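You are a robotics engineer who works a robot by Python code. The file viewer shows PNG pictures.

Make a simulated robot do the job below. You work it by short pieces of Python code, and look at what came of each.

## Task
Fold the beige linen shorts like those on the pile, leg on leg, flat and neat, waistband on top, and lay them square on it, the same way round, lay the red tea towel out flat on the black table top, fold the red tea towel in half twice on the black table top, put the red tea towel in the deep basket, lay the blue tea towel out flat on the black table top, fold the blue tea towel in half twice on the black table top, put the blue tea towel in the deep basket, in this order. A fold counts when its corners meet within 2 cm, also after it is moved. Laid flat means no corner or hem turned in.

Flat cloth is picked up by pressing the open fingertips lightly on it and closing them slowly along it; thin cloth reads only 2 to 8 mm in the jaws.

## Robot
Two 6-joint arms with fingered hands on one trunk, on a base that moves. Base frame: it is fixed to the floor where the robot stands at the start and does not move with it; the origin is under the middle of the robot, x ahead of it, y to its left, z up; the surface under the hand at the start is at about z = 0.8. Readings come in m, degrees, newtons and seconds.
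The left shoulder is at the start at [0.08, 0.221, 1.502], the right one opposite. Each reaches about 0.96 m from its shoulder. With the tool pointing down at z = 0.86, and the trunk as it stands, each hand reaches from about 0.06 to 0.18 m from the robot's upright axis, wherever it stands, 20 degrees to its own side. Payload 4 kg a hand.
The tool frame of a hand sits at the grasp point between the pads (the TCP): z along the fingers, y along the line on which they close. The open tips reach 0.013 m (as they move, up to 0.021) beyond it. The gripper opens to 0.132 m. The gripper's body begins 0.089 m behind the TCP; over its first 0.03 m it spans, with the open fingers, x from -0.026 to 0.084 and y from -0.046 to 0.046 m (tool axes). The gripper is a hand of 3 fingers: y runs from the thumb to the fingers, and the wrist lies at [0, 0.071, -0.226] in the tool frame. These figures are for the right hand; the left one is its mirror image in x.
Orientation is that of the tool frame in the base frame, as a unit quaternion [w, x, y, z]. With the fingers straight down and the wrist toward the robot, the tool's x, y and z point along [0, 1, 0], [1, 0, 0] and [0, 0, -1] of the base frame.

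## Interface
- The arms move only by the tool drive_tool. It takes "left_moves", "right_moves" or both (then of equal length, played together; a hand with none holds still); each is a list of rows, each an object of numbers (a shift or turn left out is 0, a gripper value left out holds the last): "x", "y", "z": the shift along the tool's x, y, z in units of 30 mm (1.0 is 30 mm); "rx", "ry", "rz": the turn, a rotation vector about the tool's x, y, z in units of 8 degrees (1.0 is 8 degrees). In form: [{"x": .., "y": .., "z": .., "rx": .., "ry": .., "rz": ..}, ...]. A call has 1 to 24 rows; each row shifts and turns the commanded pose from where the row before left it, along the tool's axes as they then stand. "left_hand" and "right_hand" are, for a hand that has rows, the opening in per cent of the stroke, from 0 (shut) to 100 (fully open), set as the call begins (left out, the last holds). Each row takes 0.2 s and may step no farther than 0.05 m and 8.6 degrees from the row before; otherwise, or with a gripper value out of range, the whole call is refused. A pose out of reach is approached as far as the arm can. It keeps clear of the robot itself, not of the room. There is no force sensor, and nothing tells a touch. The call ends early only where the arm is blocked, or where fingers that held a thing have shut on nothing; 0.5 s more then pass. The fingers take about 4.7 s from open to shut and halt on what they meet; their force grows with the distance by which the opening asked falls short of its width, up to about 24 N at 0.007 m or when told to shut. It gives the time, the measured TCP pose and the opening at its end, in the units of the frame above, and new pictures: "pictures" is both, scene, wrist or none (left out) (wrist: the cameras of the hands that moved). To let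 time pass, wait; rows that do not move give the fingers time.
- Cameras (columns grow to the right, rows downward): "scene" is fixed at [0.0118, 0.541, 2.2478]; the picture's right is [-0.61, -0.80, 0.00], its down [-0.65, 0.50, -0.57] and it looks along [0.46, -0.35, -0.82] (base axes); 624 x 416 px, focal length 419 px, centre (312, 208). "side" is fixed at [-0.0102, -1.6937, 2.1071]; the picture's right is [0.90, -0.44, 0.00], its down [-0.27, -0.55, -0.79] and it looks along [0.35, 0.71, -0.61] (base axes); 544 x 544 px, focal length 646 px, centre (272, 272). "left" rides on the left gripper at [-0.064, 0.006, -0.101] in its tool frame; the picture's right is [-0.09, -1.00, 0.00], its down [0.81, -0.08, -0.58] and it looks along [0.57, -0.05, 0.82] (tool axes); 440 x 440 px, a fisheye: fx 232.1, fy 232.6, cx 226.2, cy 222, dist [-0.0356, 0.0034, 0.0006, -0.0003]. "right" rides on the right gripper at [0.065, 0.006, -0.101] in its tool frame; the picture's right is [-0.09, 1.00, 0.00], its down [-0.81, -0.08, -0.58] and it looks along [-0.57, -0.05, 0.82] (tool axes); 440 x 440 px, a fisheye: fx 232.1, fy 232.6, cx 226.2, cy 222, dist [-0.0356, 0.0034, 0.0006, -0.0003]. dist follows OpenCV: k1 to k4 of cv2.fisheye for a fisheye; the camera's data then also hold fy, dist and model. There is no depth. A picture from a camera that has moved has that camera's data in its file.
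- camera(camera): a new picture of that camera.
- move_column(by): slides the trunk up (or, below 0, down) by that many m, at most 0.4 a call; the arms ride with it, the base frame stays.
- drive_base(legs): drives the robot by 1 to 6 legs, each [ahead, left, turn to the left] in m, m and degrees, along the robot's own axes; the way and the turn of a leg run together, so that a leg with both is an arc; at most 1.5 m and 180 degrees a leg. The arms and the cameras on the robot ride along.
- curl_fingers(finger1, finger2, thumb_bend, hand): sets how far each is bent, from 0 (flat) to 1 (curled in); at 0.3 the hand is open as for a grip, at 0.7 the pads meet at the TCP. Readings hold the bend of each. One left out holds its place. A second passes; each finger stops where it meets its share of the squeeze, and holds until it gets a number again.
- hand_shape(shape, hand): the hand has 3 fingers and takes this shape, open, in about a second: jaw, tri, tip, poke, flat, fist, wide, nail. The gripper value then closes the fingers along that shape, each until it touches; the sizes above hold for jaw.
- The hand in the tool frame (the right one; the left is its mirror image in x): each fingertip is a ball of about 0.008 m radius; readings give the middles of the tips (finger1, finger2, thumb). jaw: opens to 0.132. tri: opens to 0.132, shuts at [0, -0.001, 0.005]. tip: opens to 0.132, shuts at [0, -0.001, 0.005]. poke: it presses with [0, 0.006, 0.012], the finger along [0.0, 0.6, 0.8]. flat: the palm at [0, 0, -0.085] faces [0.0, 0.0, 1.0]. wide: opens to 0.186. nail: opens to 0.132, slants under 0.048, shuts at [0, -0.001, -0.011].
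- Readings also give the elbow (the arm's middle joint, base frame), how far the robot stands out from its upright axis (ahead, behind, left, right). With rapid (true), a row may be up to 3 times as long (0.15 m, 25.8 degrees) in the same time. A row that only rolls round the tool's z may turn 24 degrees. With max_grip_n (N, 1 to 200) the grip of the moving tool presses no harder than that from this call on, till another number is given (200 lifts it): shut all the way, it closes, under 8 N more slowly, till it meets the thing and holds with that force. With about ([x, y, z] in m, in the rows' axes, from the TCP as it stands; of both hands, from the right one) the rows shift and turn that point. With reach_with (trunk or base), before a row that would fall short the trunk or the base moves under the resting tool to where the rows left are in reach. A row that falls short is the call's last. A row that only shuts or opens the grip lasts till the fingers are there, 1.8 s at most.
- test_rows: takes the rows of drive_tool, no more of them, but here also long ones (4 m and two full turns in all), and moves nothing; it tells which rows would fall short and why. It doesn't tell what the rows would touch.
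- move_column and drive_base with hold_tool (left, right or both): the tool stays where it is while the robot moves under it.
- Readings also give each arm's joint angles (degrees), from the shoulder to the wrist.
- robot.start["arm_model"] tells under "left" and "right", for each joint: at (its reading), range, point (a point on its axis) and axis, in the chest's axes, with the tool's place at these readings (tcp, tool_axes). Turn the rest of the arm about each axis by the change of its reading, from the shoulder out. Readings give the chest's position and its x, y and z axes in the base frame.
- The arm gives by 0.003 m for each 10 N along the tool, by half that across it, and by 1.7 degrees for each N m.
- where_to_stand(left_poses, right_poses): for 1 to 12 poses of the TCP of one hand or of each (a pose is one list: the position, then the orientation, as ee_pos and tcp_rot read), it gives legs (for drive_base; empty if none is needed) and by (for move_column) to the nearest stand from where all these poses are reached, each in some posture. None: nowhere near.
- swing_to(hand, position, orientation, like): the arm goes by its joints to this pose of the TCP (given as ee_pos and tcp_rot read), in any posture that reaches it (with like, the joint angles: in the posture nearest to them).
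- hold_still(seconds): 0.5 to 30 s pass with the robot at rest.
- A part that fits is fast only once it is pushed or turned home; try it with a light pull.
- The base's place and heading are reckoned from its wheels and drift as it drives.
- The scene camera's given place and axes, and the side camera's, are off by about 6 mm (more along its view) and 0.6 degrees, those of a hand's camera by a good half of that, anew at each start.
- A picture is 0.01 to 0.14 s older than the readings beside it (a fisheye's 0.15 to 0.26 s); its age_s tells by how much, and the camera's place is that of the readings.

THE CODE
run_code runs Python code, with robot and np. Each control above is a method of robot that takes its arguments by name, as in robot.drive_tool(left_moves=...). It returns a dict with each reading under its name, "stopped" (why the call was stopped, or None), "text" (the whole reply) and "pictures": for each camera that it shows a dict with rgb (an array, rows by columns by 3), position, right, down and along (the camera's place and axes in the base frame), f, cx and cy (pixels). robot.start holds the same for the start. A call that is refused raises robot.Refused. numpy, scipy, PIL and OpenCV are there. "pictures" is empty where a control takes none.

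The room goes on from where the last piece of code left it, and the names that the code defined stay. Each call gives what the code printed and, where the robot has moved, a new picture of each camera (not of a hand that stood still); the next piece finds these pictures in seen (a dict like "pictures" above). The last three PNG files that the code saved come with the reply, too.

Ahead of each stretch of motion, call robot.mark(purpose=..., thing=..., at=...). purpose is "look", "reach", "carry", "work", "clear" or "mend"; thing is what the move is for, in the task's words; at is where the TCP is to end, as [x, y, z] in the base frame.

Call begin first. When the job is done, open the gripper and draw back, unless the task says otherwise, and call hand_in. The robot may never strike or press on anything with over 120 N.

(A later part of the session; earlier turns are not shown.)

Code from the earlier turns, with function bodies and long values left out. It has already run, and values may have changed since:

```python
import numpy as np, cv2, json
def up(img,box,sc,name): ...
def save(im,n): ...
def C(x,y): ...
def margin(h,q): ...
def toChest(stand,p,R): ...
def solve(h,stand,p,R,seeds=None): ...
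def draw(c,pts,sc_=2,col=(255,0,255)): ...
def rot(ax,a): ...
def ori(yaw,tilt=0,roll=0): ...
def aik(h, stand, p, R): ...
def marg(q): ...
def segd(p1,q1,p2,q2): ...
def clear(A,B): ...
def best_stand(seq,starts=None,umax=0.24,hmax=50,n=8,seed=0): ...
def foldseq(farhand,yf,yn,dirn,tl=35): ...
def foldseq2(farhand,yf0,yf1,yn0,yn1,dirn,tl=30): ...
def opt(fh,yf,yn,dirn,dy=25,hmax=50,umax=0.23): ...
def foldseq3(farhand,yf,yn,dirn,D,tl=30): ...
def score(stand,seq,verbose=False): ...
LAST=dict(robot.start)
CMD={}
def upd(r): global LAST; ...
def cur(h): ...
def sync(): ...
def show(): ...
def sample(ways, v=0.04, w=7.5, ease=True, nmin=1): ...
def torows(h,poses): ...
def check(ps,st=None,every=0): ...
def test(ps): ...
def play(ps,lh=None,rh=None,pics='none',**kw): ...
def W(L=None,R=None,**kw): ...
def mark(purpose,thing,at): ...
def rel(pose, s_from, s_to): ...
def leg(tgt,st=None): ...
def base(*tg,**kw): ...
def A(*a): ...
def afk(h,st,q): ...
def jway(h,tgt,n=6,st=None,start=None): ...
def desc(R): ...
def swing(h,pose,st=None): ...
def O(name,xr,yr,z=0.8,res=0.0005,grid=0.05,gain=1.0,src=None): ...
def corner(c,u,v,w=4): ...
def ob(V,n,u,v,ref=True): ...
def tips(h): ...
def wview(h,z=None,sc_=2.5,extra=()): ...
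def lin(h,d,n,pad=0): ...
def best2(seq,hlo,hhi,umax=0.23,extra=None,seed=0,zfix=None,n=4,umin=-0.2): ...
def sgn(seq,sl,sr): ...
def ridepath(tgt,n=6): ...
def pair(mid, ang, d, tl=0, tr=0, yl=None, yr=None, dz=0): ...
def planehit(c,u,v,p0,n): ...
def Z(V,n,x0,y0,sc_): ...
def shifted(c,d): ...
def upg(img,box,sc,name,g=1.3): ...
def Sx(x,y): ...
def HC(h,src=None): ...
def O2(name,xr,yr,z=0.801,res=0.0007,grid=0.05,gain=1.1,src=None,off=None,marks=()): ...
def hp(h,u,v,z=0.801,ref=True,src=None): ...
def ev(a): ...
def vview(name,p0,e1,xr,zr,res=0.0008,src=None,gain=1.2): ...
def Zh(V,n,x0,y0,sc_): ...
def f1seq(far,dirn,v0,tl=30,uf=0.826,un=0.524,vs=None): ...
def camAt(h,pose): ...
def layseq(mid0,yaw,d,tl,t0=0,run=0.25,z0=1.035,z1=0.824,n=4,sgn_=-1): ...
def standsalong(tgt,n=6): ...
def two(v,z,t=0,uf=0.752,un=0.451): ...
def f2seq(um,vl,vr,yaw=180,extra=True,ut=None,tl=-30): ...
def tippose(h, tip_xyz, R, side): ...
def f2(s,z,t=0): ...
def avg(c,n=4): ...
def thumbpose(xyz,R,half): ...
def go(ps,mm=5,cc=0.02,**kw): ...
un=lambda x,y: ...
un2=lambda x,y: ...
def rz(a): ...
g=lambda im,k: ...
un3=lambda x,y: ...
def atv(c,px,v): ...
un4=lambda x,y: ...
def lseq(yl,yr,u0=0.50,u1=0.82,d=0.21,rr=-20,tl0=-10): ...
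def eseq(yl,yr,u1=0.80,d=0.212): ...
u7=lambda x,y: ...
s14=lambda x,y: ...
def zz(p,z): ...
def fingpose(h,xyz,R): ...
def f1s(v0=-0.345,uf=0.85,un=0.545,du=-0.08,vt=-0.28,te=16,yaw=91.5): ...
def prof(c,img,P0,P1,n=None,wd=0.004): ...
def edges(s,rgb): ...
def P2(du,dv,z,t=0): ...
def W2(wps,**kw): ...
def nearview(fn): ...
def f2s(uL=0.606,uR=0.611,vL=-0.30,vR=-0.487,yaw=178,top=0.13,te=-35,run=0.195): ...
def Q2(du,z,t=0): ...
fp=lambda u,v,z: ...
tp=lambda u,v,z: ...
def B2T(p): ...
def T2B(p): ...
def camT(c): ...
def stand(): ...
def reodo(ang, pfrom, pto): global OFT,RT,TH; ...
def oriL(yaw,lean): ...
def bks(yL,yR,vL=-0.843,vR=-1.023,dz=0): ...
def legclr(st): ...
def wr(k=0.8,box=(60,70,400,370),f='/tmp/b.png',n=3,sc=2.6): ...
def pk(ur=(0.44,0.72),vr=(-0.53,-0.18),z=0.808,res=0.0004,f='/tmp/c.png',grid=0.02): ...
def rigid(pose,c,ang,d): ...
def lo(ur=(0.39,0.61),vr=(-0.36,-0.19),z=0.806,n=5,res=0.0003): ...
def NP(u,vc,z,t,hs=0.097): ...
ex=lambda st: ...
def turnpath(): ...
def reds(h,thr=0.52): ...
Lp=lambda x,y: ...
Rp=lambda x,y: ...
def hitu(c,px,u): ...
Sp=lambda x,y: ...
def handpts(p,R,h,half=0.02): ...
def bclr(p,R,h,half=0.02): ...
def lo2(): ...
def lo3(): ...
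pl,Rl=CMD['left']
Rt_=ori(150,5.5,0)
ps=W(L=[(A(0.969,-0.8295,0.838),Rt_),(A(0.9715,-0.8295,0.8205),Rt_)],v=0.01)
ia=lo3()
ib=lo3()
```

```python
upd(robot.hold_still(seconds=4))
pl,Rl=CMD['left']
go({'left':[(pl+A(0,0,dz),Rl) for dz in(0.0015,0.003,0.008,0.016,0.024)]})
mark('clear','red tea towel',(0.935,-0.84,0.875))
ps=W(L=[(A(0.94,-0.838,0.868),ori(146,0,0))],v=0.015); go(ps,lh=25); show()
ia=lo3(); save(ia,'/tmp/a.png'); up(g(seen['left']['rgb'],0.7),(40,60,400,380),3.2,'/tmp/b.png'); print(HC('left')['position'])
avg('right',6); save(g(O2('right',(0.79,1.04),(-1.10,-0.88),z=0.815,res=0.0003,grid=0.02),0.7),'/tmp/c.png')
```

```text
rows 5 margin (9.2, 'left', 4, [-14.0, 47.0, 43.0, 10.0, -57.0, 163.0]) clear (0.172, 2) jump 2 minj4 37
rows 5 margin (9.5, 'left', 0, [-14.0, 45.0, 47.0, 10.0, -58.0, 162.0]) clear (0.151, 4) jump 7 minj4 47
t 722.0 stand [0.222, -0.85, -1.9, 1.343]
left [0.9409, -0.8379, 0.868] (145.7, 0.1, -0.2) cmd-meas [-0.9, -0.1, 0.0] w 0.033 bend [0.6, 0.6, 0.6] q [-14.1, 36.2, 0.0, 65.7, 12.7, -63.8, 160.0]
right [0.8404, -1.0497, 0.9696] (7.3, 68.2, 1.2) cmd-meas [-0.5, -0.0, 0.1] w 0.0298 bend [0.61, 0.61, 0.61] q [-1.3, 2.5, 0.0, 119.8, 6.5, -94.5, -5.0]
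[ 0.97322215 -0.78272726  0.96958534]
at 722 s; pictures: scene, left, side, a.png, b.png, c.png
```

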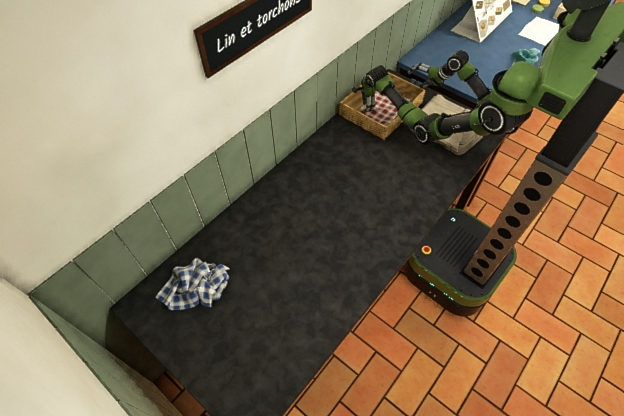

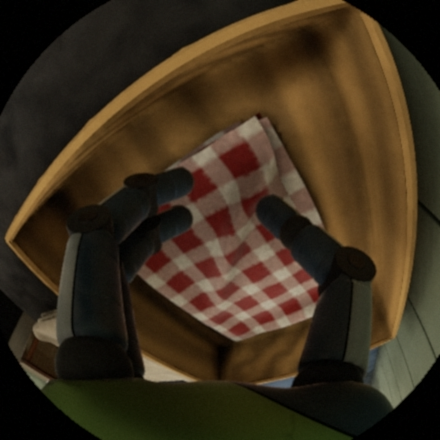

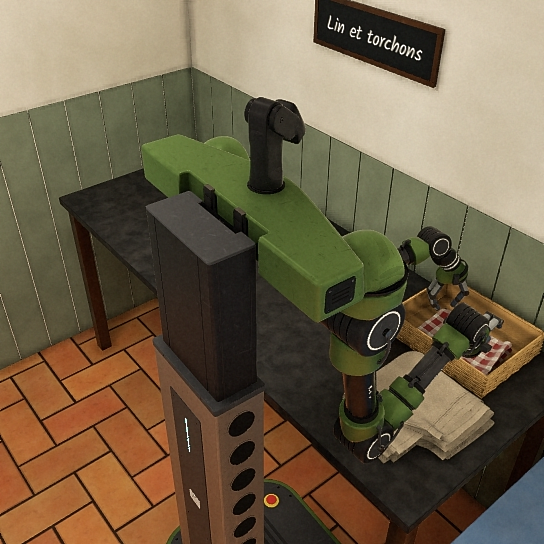

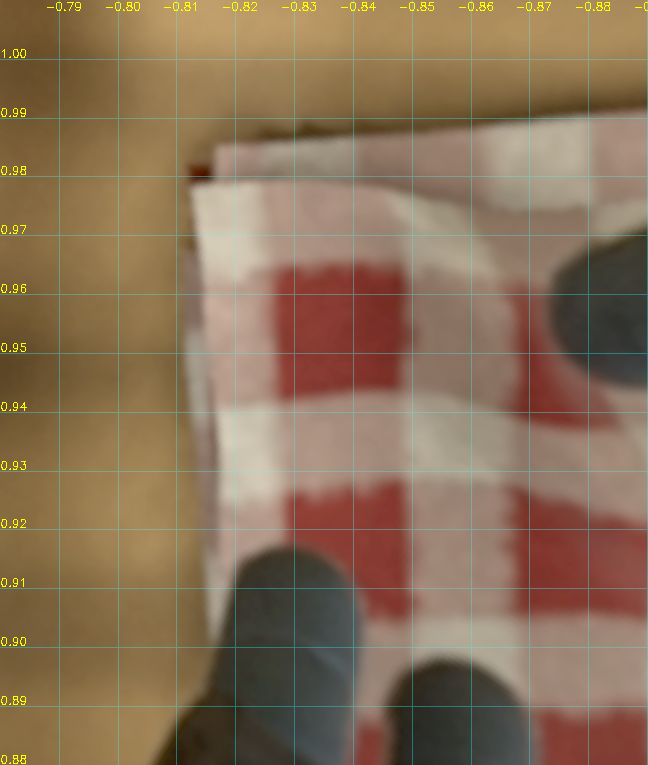

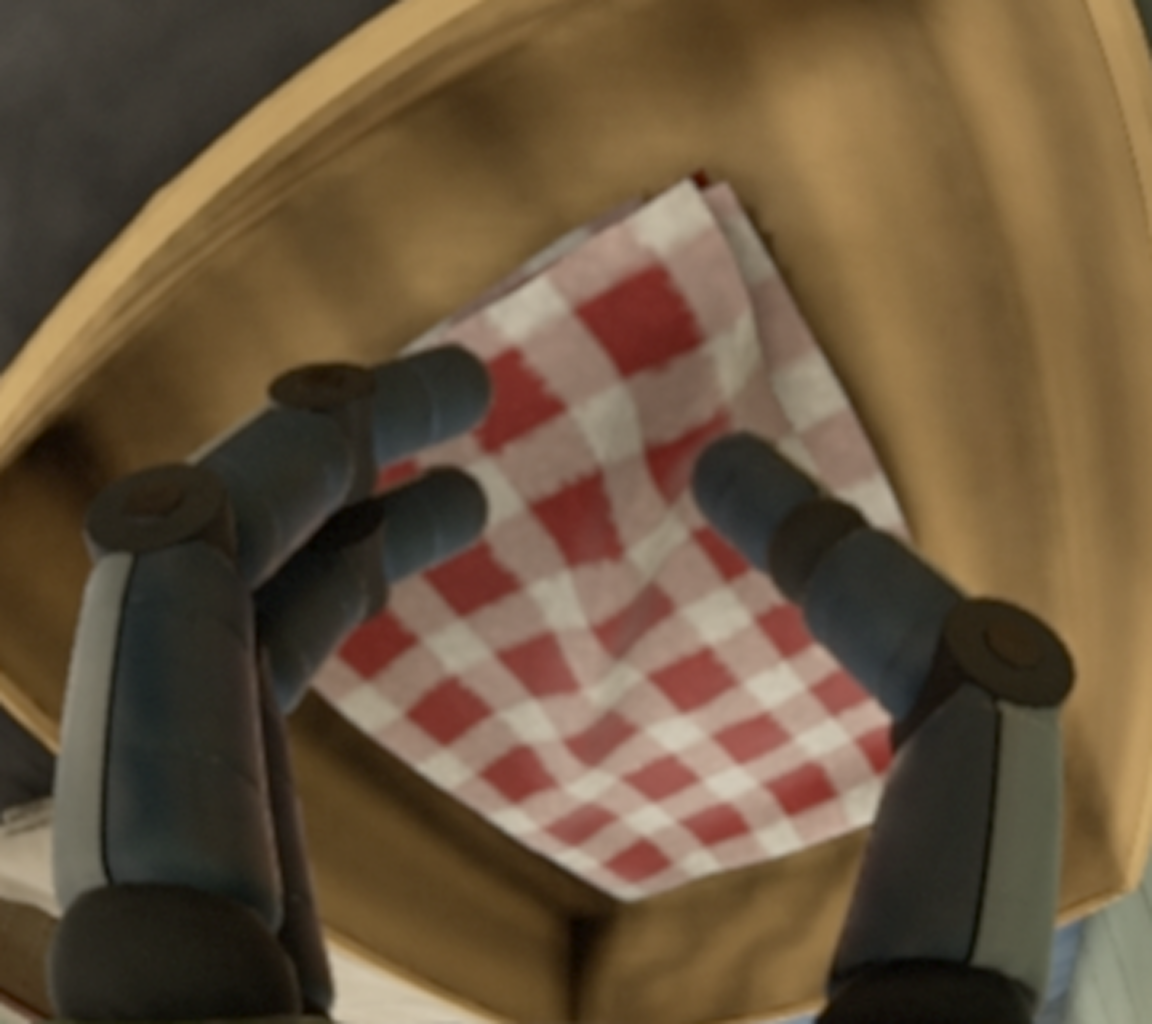

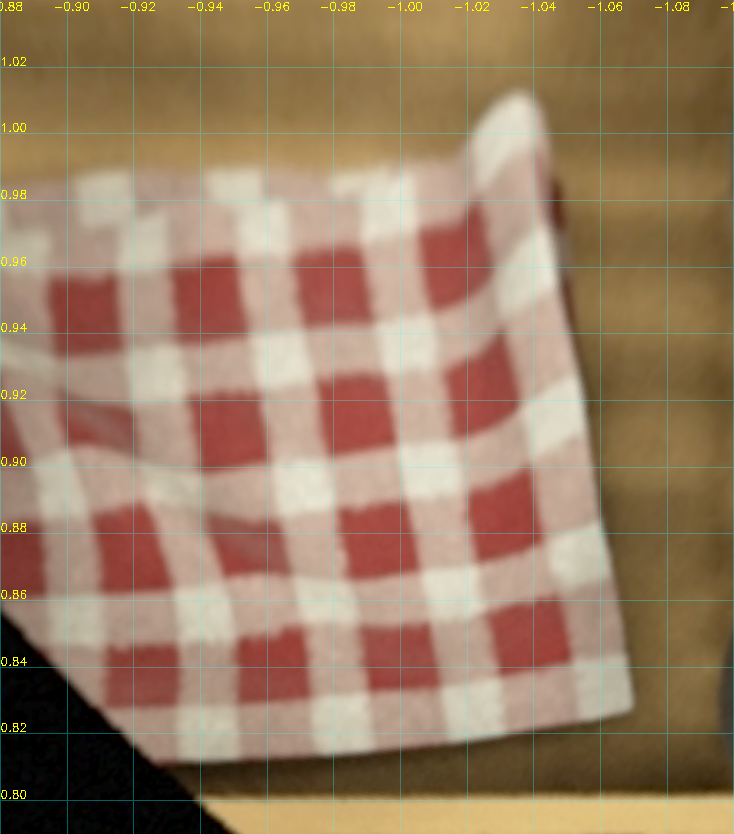

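```python
avg('scene',12); avg('side',8)
save(g(O2('scene',(0.72,1.06),(0.10,0.48),z=0.825,res=0.0004,grid=0.05),0.8),'/tmp/a.png')
up(g(seen['scene']['rgb'],0.8),(145,245,245,325),11,'/tmp/b.png')
save(g(O2('scene',(0.2,1.12),(-0.6,0.9),z=0.80,res=0.0012,grid=0.1),0.8),'/tmp/c.png')
```

```text
at 722 s; pictures: a.png, b.png, c.png
```

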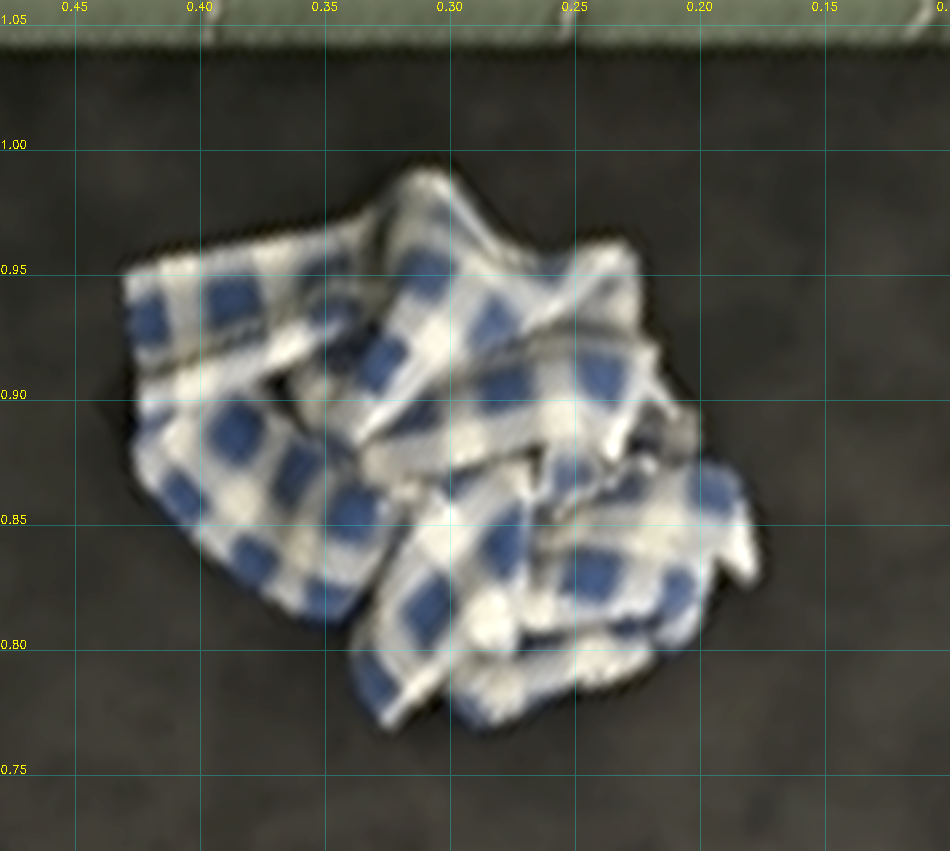

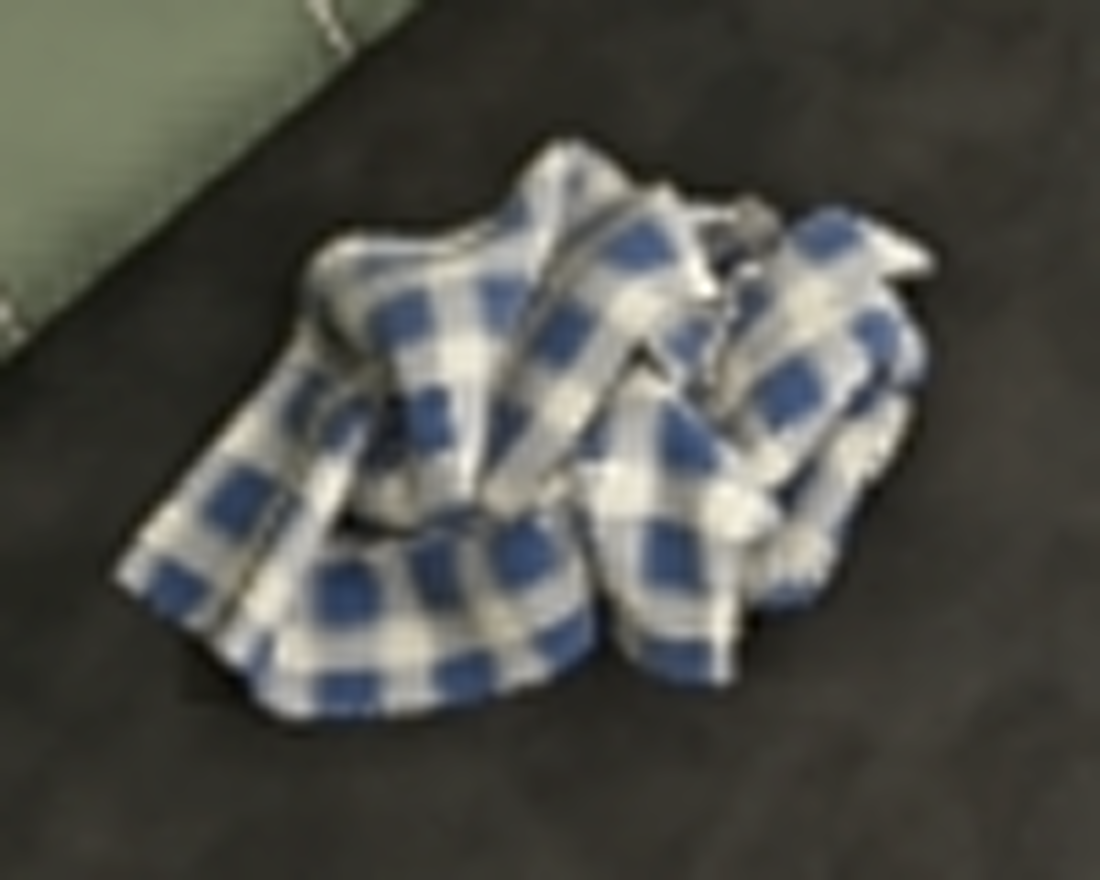

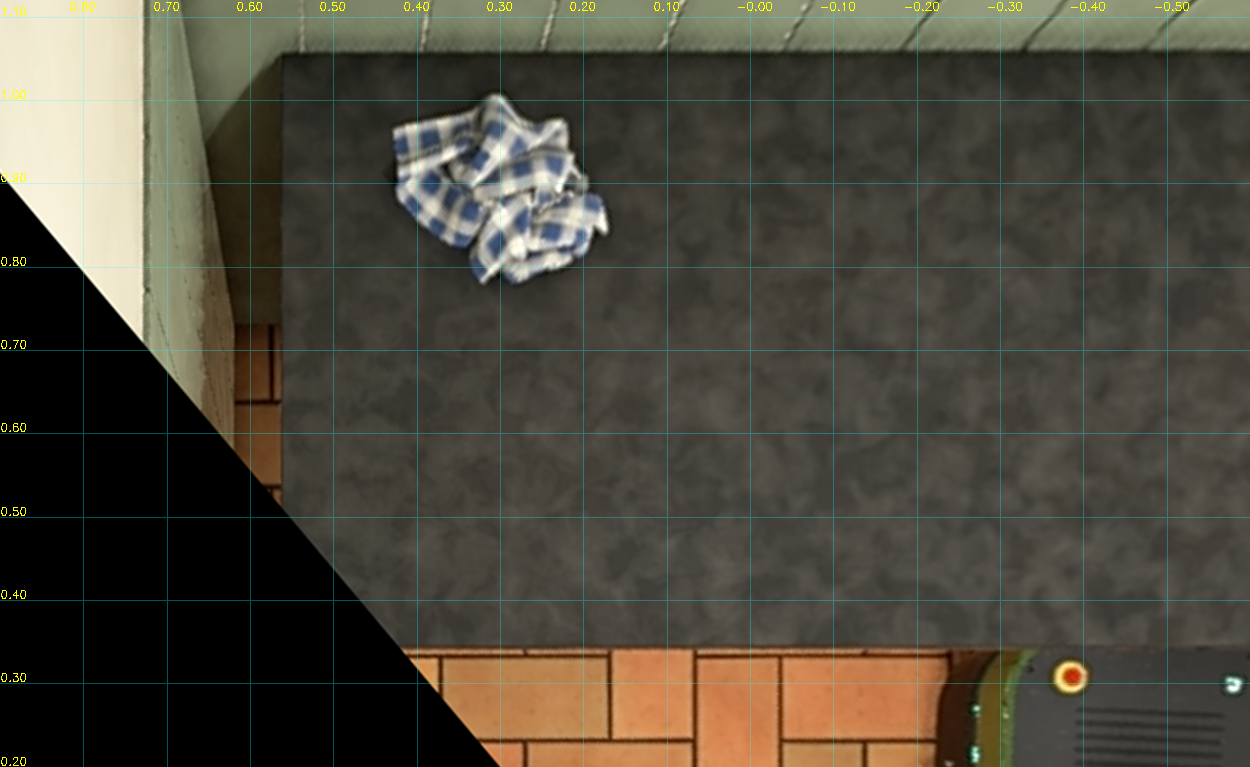

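```python
def legclr2(st):
    d=9
    for p in[(0.36,0.48),(0.42,0.48),(0.36,0.545),(0.42,0.545)]:
        q=np.abs((rot('z',st[2]).T@A(p[0]-st[0],p[1]-st[1],0))[:2])-np.array([0.135,0.135])
        d=min(d,np.linalg.norm(np.maximum(q,0))+min(q.max(),0)-0.10)
    return d
for yaw in(150,160,170):
    seq=[((A(0.88,0.33,0.96),ori(yaw-10,-5)),None),((A(0.948,0.405,0.813),ori(yaw)),None),((A(0.80,0.3,1.1),ori(yaw,-25)),None)]
    ex=lambda st,e=sgn(seq,1,0): e(st)+max(0,0.06-legclr2(st))*500
    for zf in(1.452,1.40):
        b=best2(seq,-45,30,umax=0.235,extra=ex,n=2,zfix=zf); print(yaw,b)
```

```text
150 ((0.235, 0.012, -36.7, 1.452), 17.5)
150 ((0.146, 0.117, -32.7, 1.4), 16.6)
160 ((0.235, -0.009, -40.5, 1.452), 16.4)
160 ((0.219, -0.043, -37.7, 1.4), 18.1)
170 ((0.235, -0.035, -28.7, 1.452), 14.0)
170 ((0.235, -0.084, -36.6, 1.4), 17.1)
at 722 s; pictures: none, as the robot has not moved
```

```python
seq=[((A(0.88,0.33,0.96),ori(145,-5)),None),((A(0.948,0.405,0.813),ori(155)),None)]
for st in[(0.235,0.0,-20,1.42),(0.235,0.05,-15,1.42),(0.235,0.1,-10,1.42),(0.235,0.05,-15,1.452),(0.235,0.02,-25,1.452),(0.235,0.1,-2,1.40)]:
    print(st,round(score(st,seq,True),1),round(legclr2(st),3))
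```

```text
{'left': [46.0, 15.0, 99.0, 38.0, -89.0, 127.0]} clr 1.000
{'left': [47.0, 30.0, 53.0, 35.0, -61.0, 116.0]} clr 1.000
(0.235, 0.0, -20, 1.42) 21.0 0.259
{'left': [33.0, 14.0, 101.0, 34.0, -85.0, 134.0]} clr 1.000
{'left': [36.0, 28.0, 57.0, 32.0, -59.0, 124.0]} clr 1.000
(0.235, 0.05, -15, 1.42) 24.8 0.213
{'left': [20.0, 14.0, 100.0, 30.0, -81.0, 140.0]} clr 1.000
{'left': [24.0, 27.0, 57.0, 29.0, -56.0, 131.0]} clr 1.000
(0.235, 0.1, -10, 1.42) 25.4 0.161
{'left': [33.0, 13.0, 97.0, 35.0, -81.0, 131.0]} clr 1.000
{'left': [36.0, 30.0, 48.0, 35.0, -53.0, 119.0]} clr 1.000
(0.235, 0.05, -15, 1.452) 16.2 0.213
{'left': [51.0, 12.0, 99.0, 38.0, -86.0, 125.0]} clr 1.000
{'left': [52.0, 28.0, 50.0, 37.0, -58.0, 113.0]} clr 1.000
(0.235, 0.02, -25, 1.452) 18.4 0.235
{'left': [10.0, 19.0, 97.0, 29.0, -81.0, 142.0]} clr 1.000
{'left': [14.0, 32.0, 53.0, 28.0, -55.0, 133.0]} clr 1.000
(0.235, 0.1, -2, 1.4) 21.0 0.149
at 722 s; pictures: none, as the robot has not moved
```

```python
mark('reach','blue tea towel',(0.88,0.33,0.96))
upd(robot.move_column(by=0.10)); sync()
S3=(0.228,0.10,-10.0); st=stand()
tgt=rel((A(0.84,0.24,0.975),ori(140,-5)),S3,st); print(tgt[0],desc(tgt[1]))
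ps=W(L=[tgt],v=0.035); go(ps)
ridepath(S3,4)
```

```text
[ 0.80808001 -0.62507349  0.975     ] (148.1, -5.0, 0.0)
rows 9 margin (12.2, 'left', 0, [-13.0, 33.0, 70.0, 13.0, -65.0, 160.0]) clear (0.16, 0) jump 8 minj4 70
[0.22, -0.85, -1.9, 1.44] [[0.808, -0.625, 0.975], [0.841, -1.05, 1.069]]
[0.21, -0.61, -3.92, 1.44] [[0.805, -0.409, 0.975], [0.822, -0.834, 1.069]]
[0.21, -0.37, -5.95, 1.44] [[0.809, -0.192, 0.975], [0.811, -0.618, 1.069]]
[0.21, -0.14, -7.97, 1.44] [[0.82, 0.024, 0.975], [0.808, -0.402, 1.069]]
[0.23, 0.1, -10.0, 1.44] [[0.84, 0.24, 0.975], [0.812, -0.185, 1.069]]
at 727 s; pictures: scene, right, left, side
```

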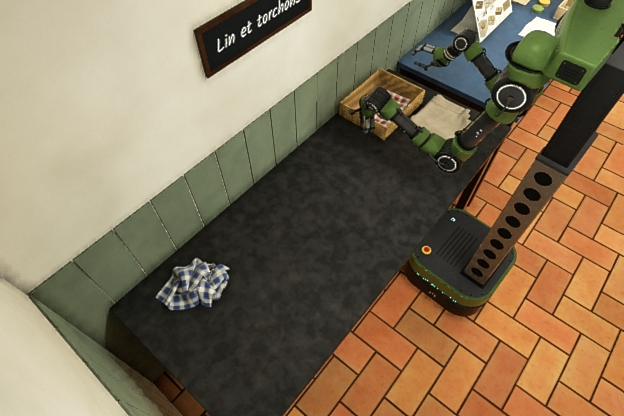

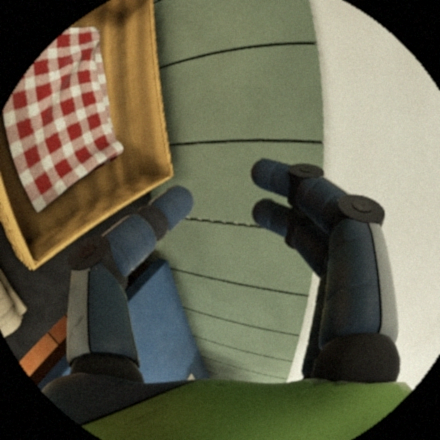

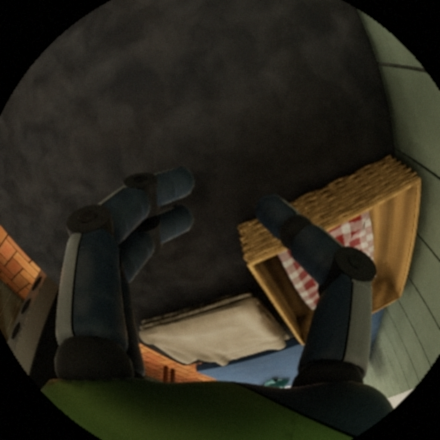

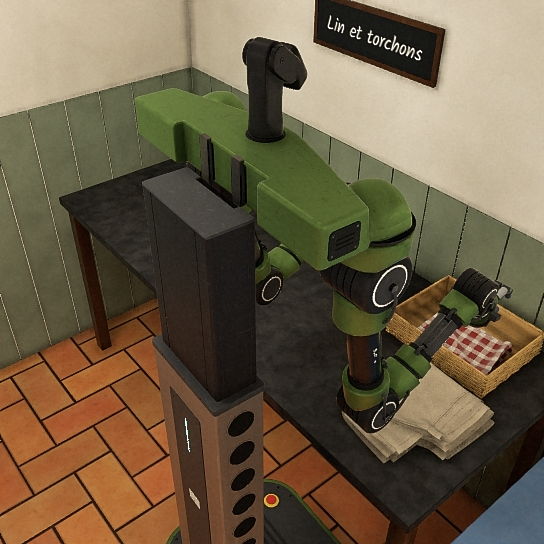

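```python
base(S3); show()
avg('left',8); avg('right',4); avg('scene',4)
save(cv2.resize(g(seen['left']['rgb'],0.8),None,fx=3,fy=3,interpolation=cv2.INTER_CUBIC),'/tmp/a.png')
save(g(np.hstack([O2('left',(0.72,1.08),(0.10,0.60),z=0.805,res=0.0006,grid=0.05),O2('scene',(0.72,1.08),(0.10,0.60),z=0.805,res=0.0006,grid=0.05)]),0.8),'/tmp/b.png')
```

```text
legs [[-0.0926, 0.9462, -8.1]] -> [0.22, 0.119, -10.4, 1.442]
t 731.8 stand [0.22, 0.119, -10.4, 1.442]
left [0.8345, 0.2563, 0.9738] (139.8, -4.9, 0.4) cmd-meas [0.0, 0.0, 0.0] w 0.033 bend [0.6, 0.6, 0.6] q [9.7, 9.9, 0.0, 106.0, 27.5, -79.6, 144.4]
right [0.8049, -0.1677, 1.0697] (-1.1, 68.1, 1.1) cmd-meas [0.0, 0.0, 0.0] w 0.0298 bend [0.61, 0.61, 0.61] q [-1.2, 2.6, 0.0, 119.7, 6.5, -94.5, -5.0]
at 732 s; pictures: scene, right, left, side, a.png, b.png
```

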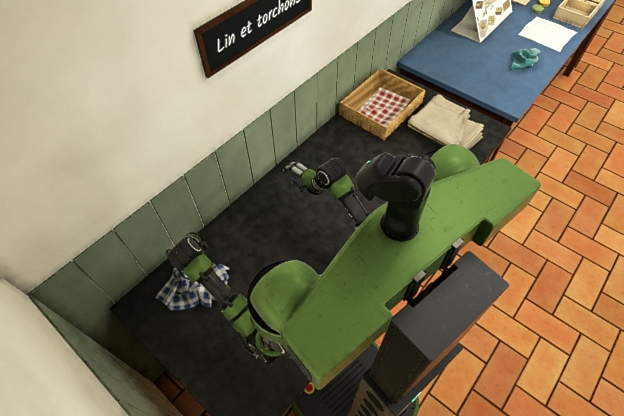

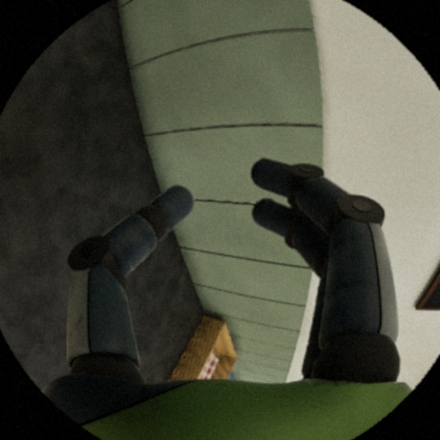

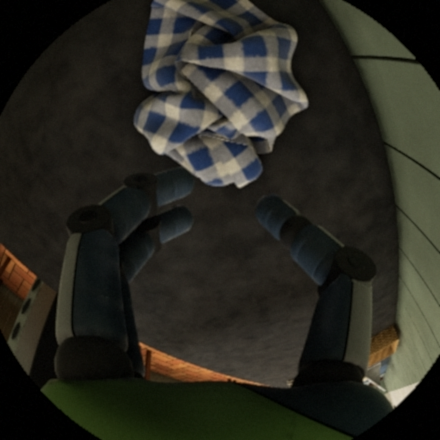

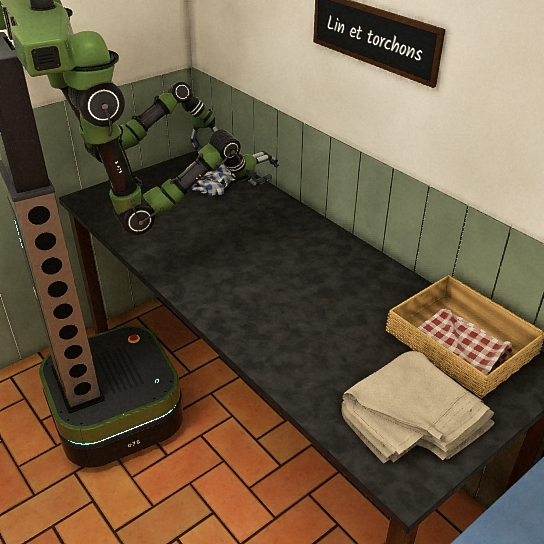

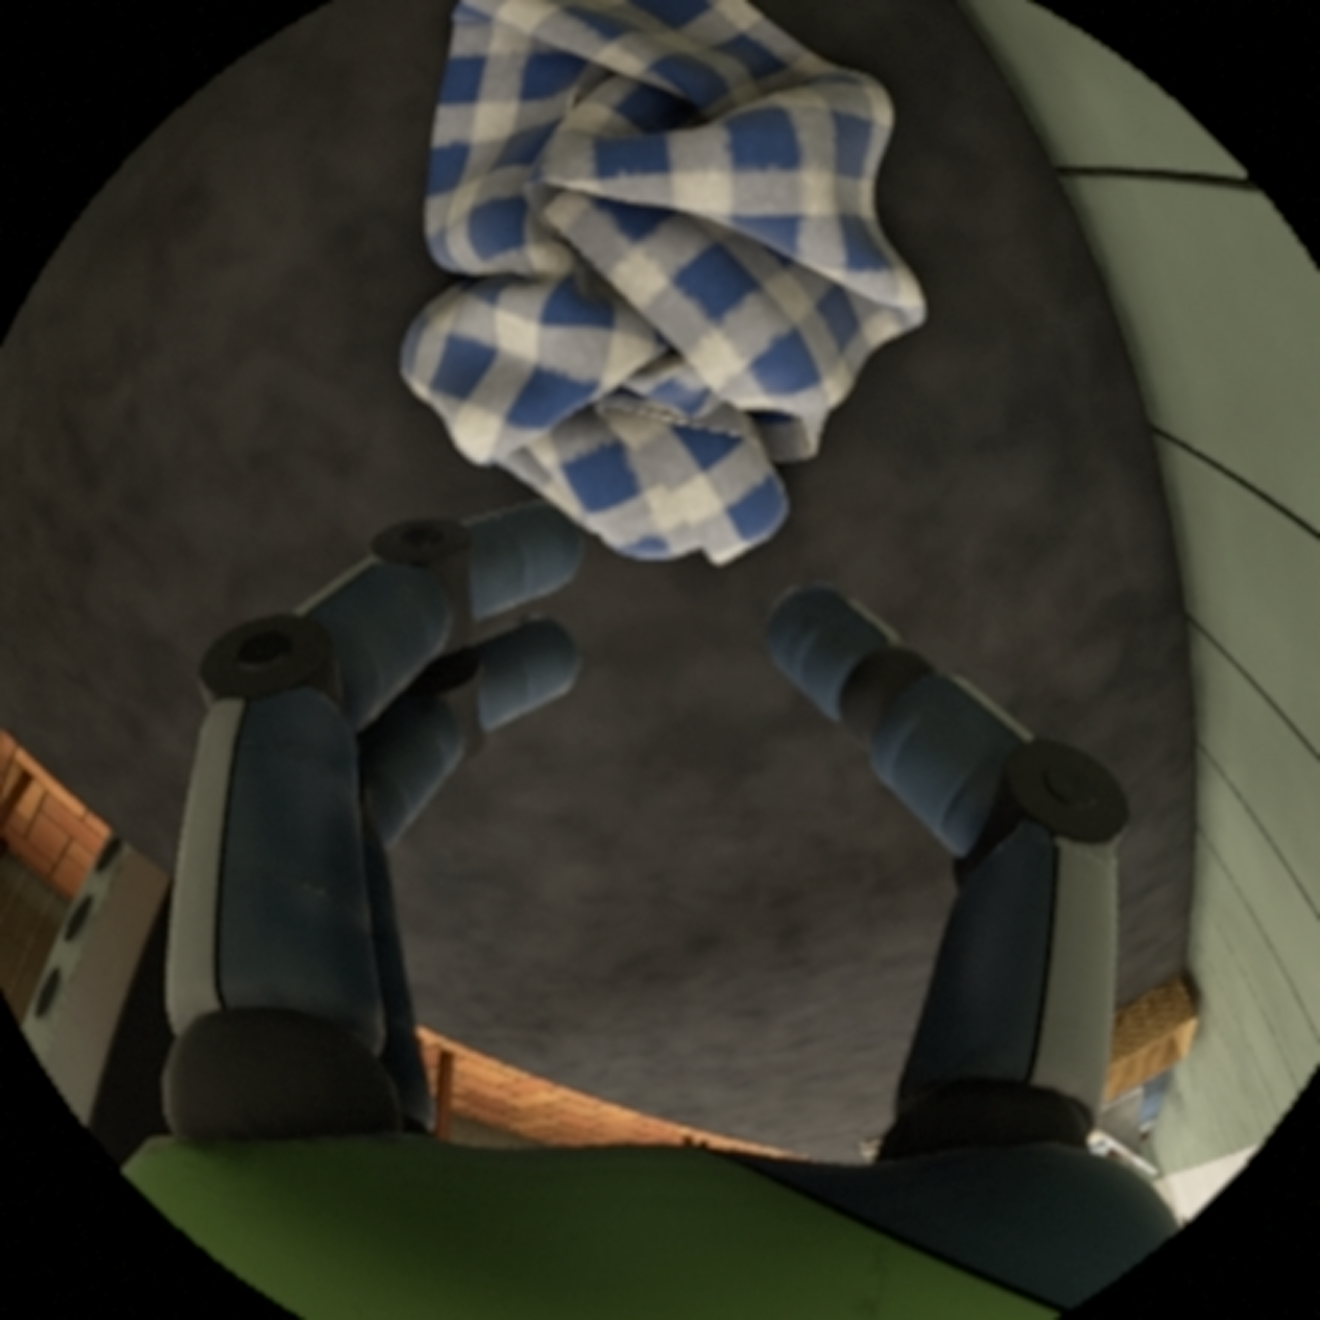

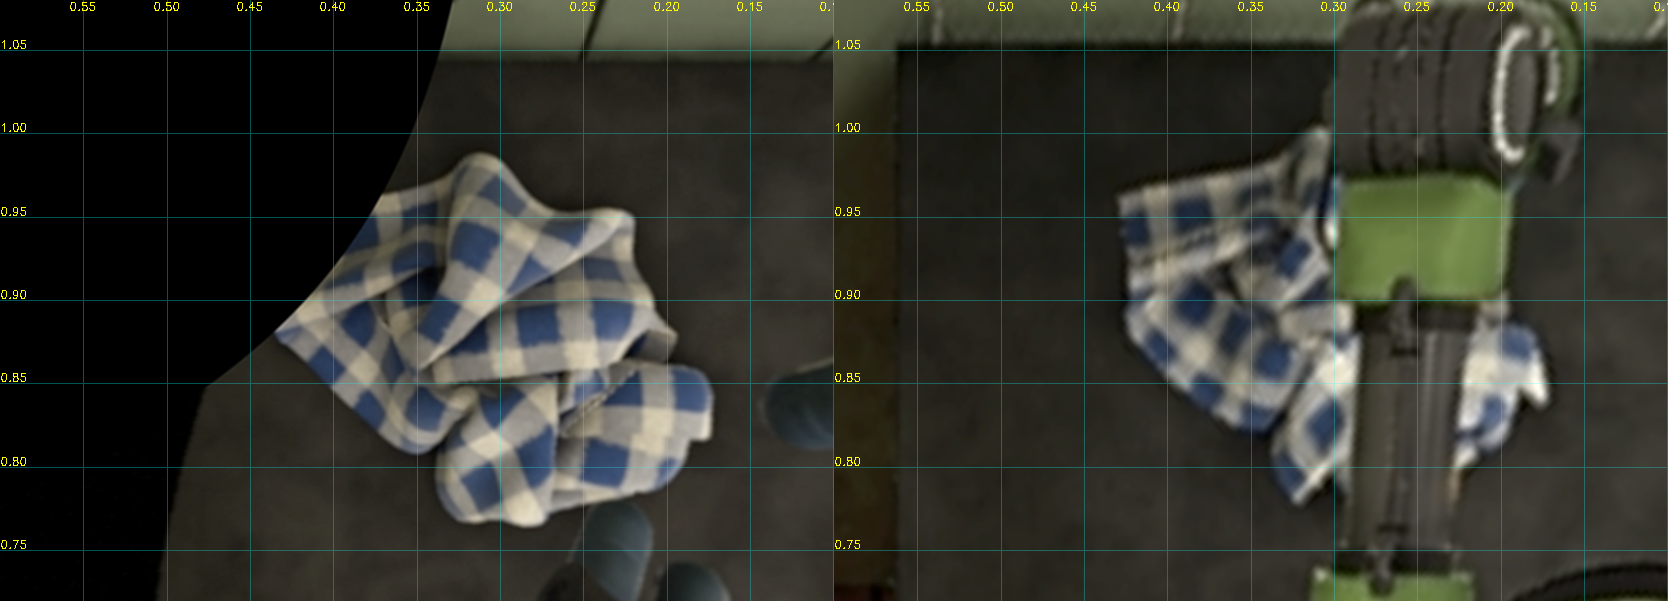

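```python
reodo(0,(0.9,0.3),(0.911,0.3)); Lprev=dict(HC('left'))
up(g(seen['left']['rgb'],0.7),(125,60,320,200),7,'/tmp/c.png')
mark('reach','blue tea towel: its free corner',(0.948,0.405,0.813))
ps=W(L=[(A(0.90,0.35,0.95),ori(148,-4)),(A(0.93,0.405,0.905),ori(155,-2))],v=0.035); go(ps,lh=20); show()
avg('left',8)
save(cv2.resize(g(seen['left']['rgb'],0.7),None,fx=3,fy=3,interpolation=cv2.INTER_CUBIC),'/tmp/a.png')
save(g(O2('left',(0.76,1.06),(0.15,0.52),z=0.803,res=0.0004,grid=0.02),0.7),'/tmp/b.png')
```

```text
rows 7 margin (28.3, 'left', 0, [11.0, 11.0, 104.0, 27.0, -79.0, 144.0]) clear (0.302, 6) jump 6 minj4 77
t 733.6 stand [0.231, 0.119, -10.4, 1.442]
left [0.9296, 0.4033, 0.9055] (154.9, -2.3, 0.2) cmd-meas [0.4, 1.7, -0.5] w 0.0256 bend [0.62, 0.62, 0.63] q [23.6, 22.3, 0.0, 77.5, 27.2, -66.8, 138.2]
right [0.8153, -0.1692, 1.0698] (-1.0, 68.1, 1.2) cmd-meas [0.6, 1.5, -0.1] w 0.0298 bend [0.61, 0.61, 0.61] q [-1.2, 2.5, 0.0, 119.8, 6.5, -94.6, -5.0]
at 734 s; pictures: scene, left, side, c.png, a.png, b.png
```

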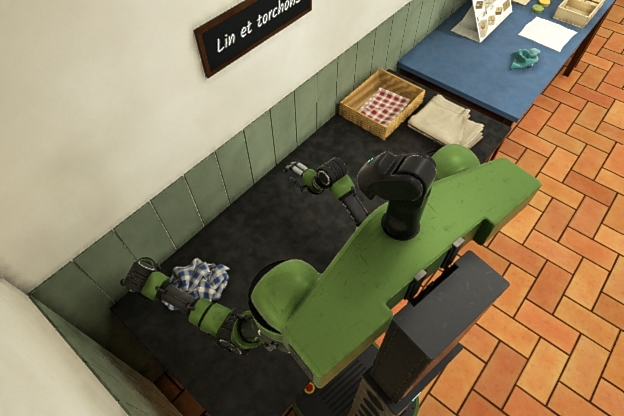

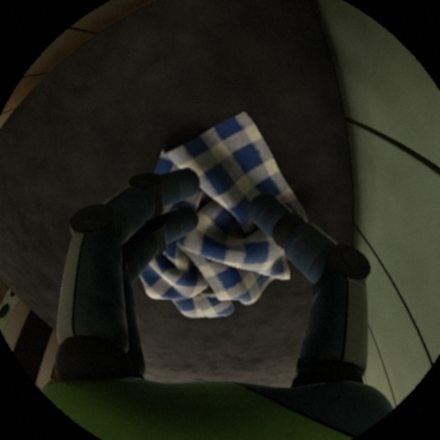

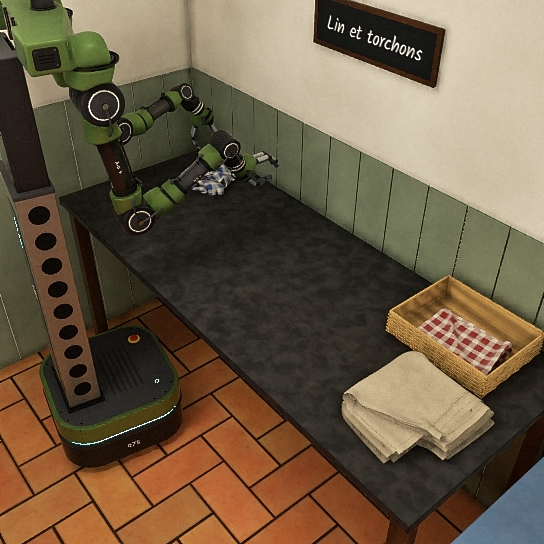

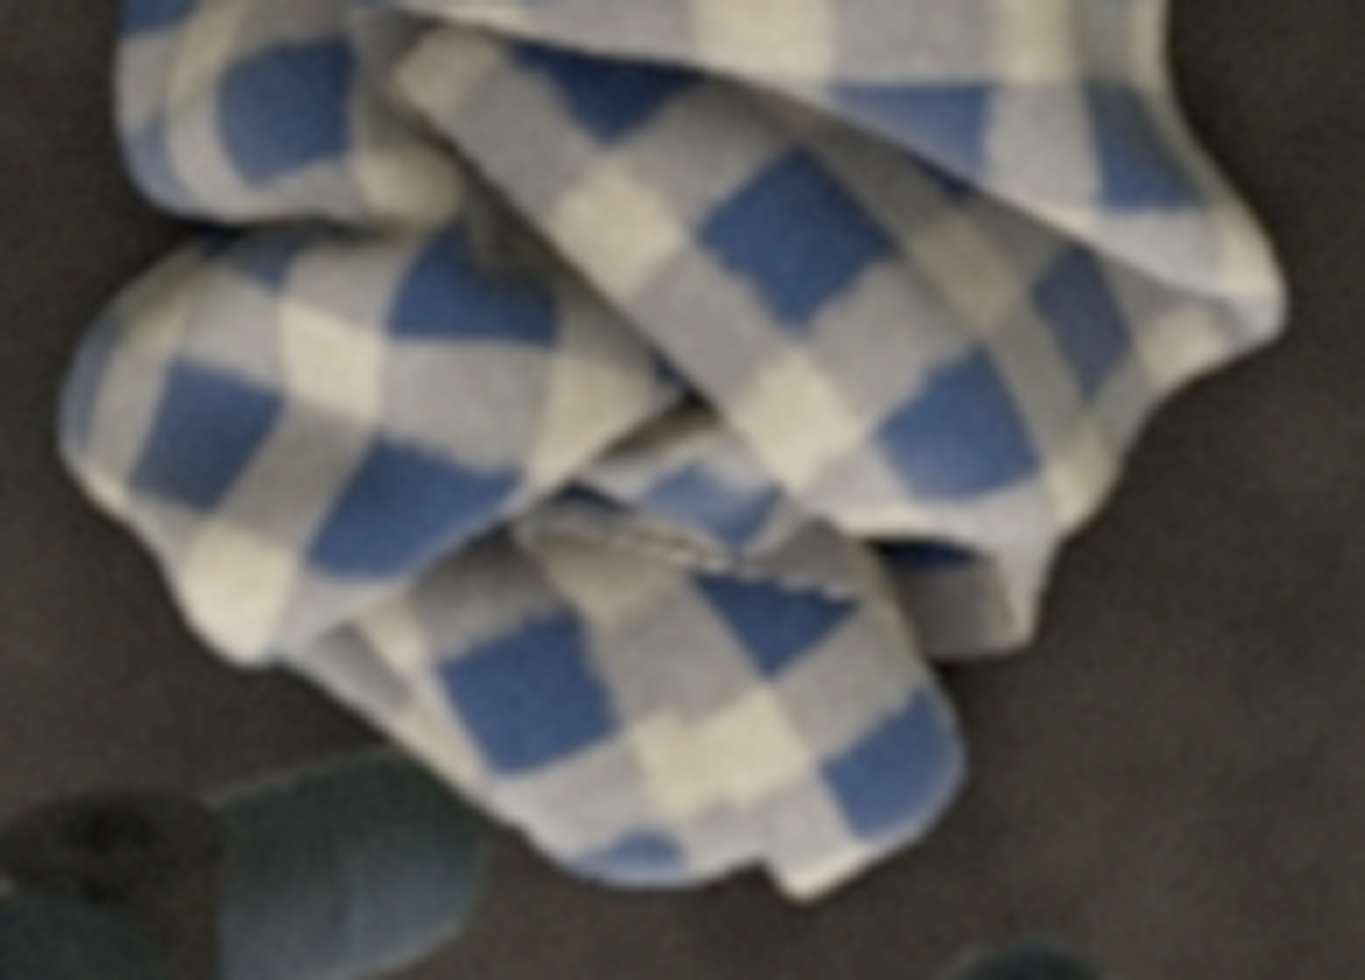

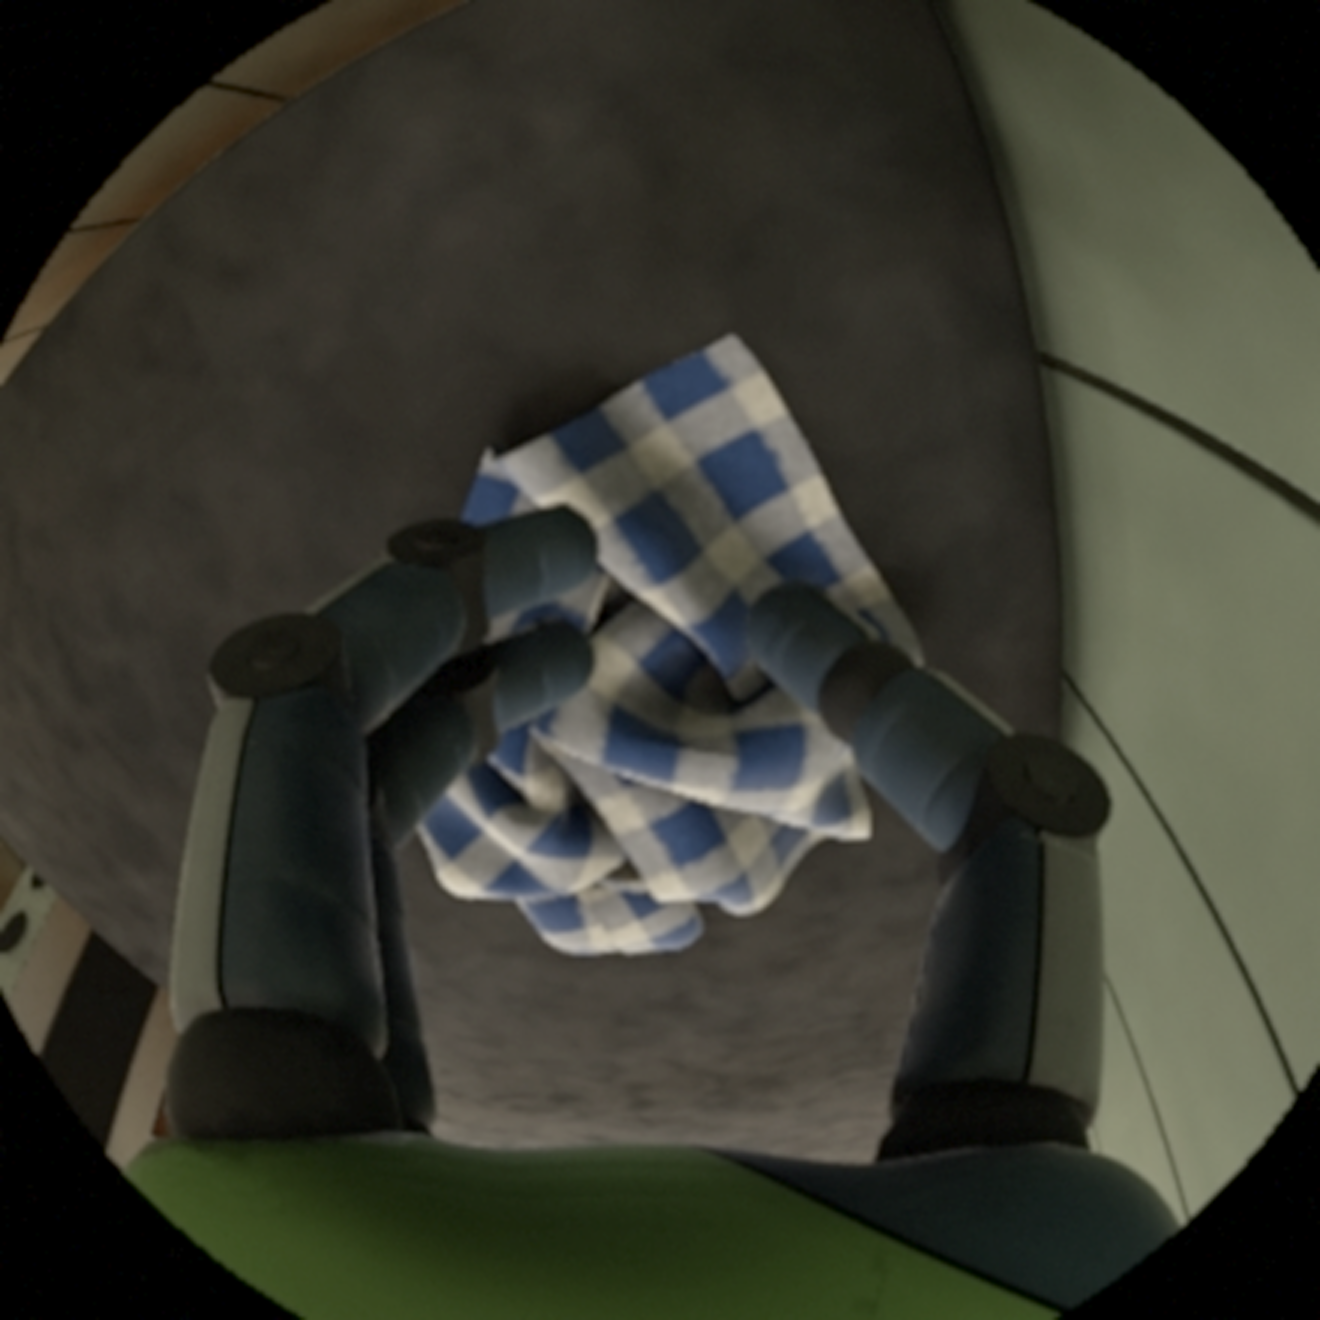

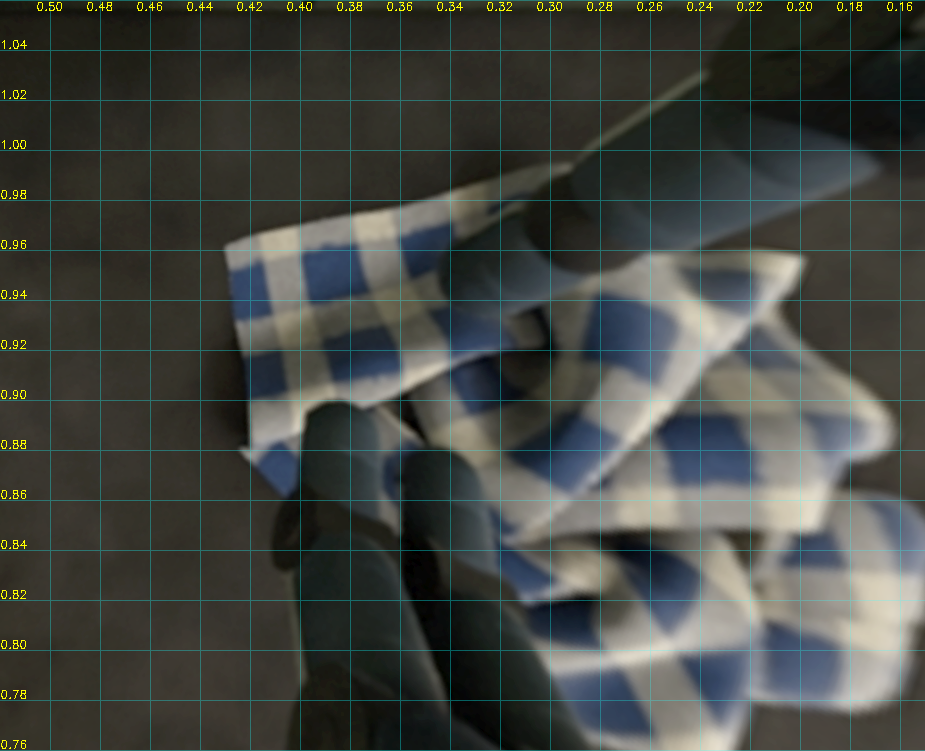

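```python
print(stand())
show()
```

```text
(0.23058221840524057, 0.11862074401675637, -10.399999999999999, 1.4422)
t 733.6 stand [0.231, 0.119, -10.4, 1.442]
left [0.9296, 0.4033, 0.9055] (154.9, -2.3, 0.2) cmd-meas [0.4, 1.7, -0.5] w 0.0256 bend [0.62, 0.62, 0.63] q [23.6, 22.3, 0.0, 77.5, 27.2, -66.8, 138.2]
right [0.8153, -0.1692, 1.0698] (-1.0, 68.1, 1.2) cmd-meas [0.6, 1.5, -0.1] w 0.0298 bend [0.61, 0.61, 0.61] q [-1.2, 2.5, 0.0, 119.8, 6.5, -94.6, -5.0]
at 734 s; pictures: none, as the robot has not moved
```

```python
for c in ('scene','side','left','right'): avg(c,4)
save(np.hstack([O2('scene',(0.7,1.06),(0.1,0.52),z=0.81,res=0.0006),O2('left',(0.7,1.06),(0.1,0.52),z=0.805,res=0.0006)]),'/tmp/a.png')
save(cv2.resize(g(seen['left']['rgb'],0.8),None,fx=2.2,fy=2.2,interpolation=cv2.INTER_CUBIC),'/tmp/b.png')
save(cv2.resize(g(seen['scene']['rgb'],0.9),None,fx=2,fy=2,interpolation=cv2.INTER_CUBIC),'/tmp/c.png')
```

```text
at 734 s; pictures: a.png, b.png, c.png
```

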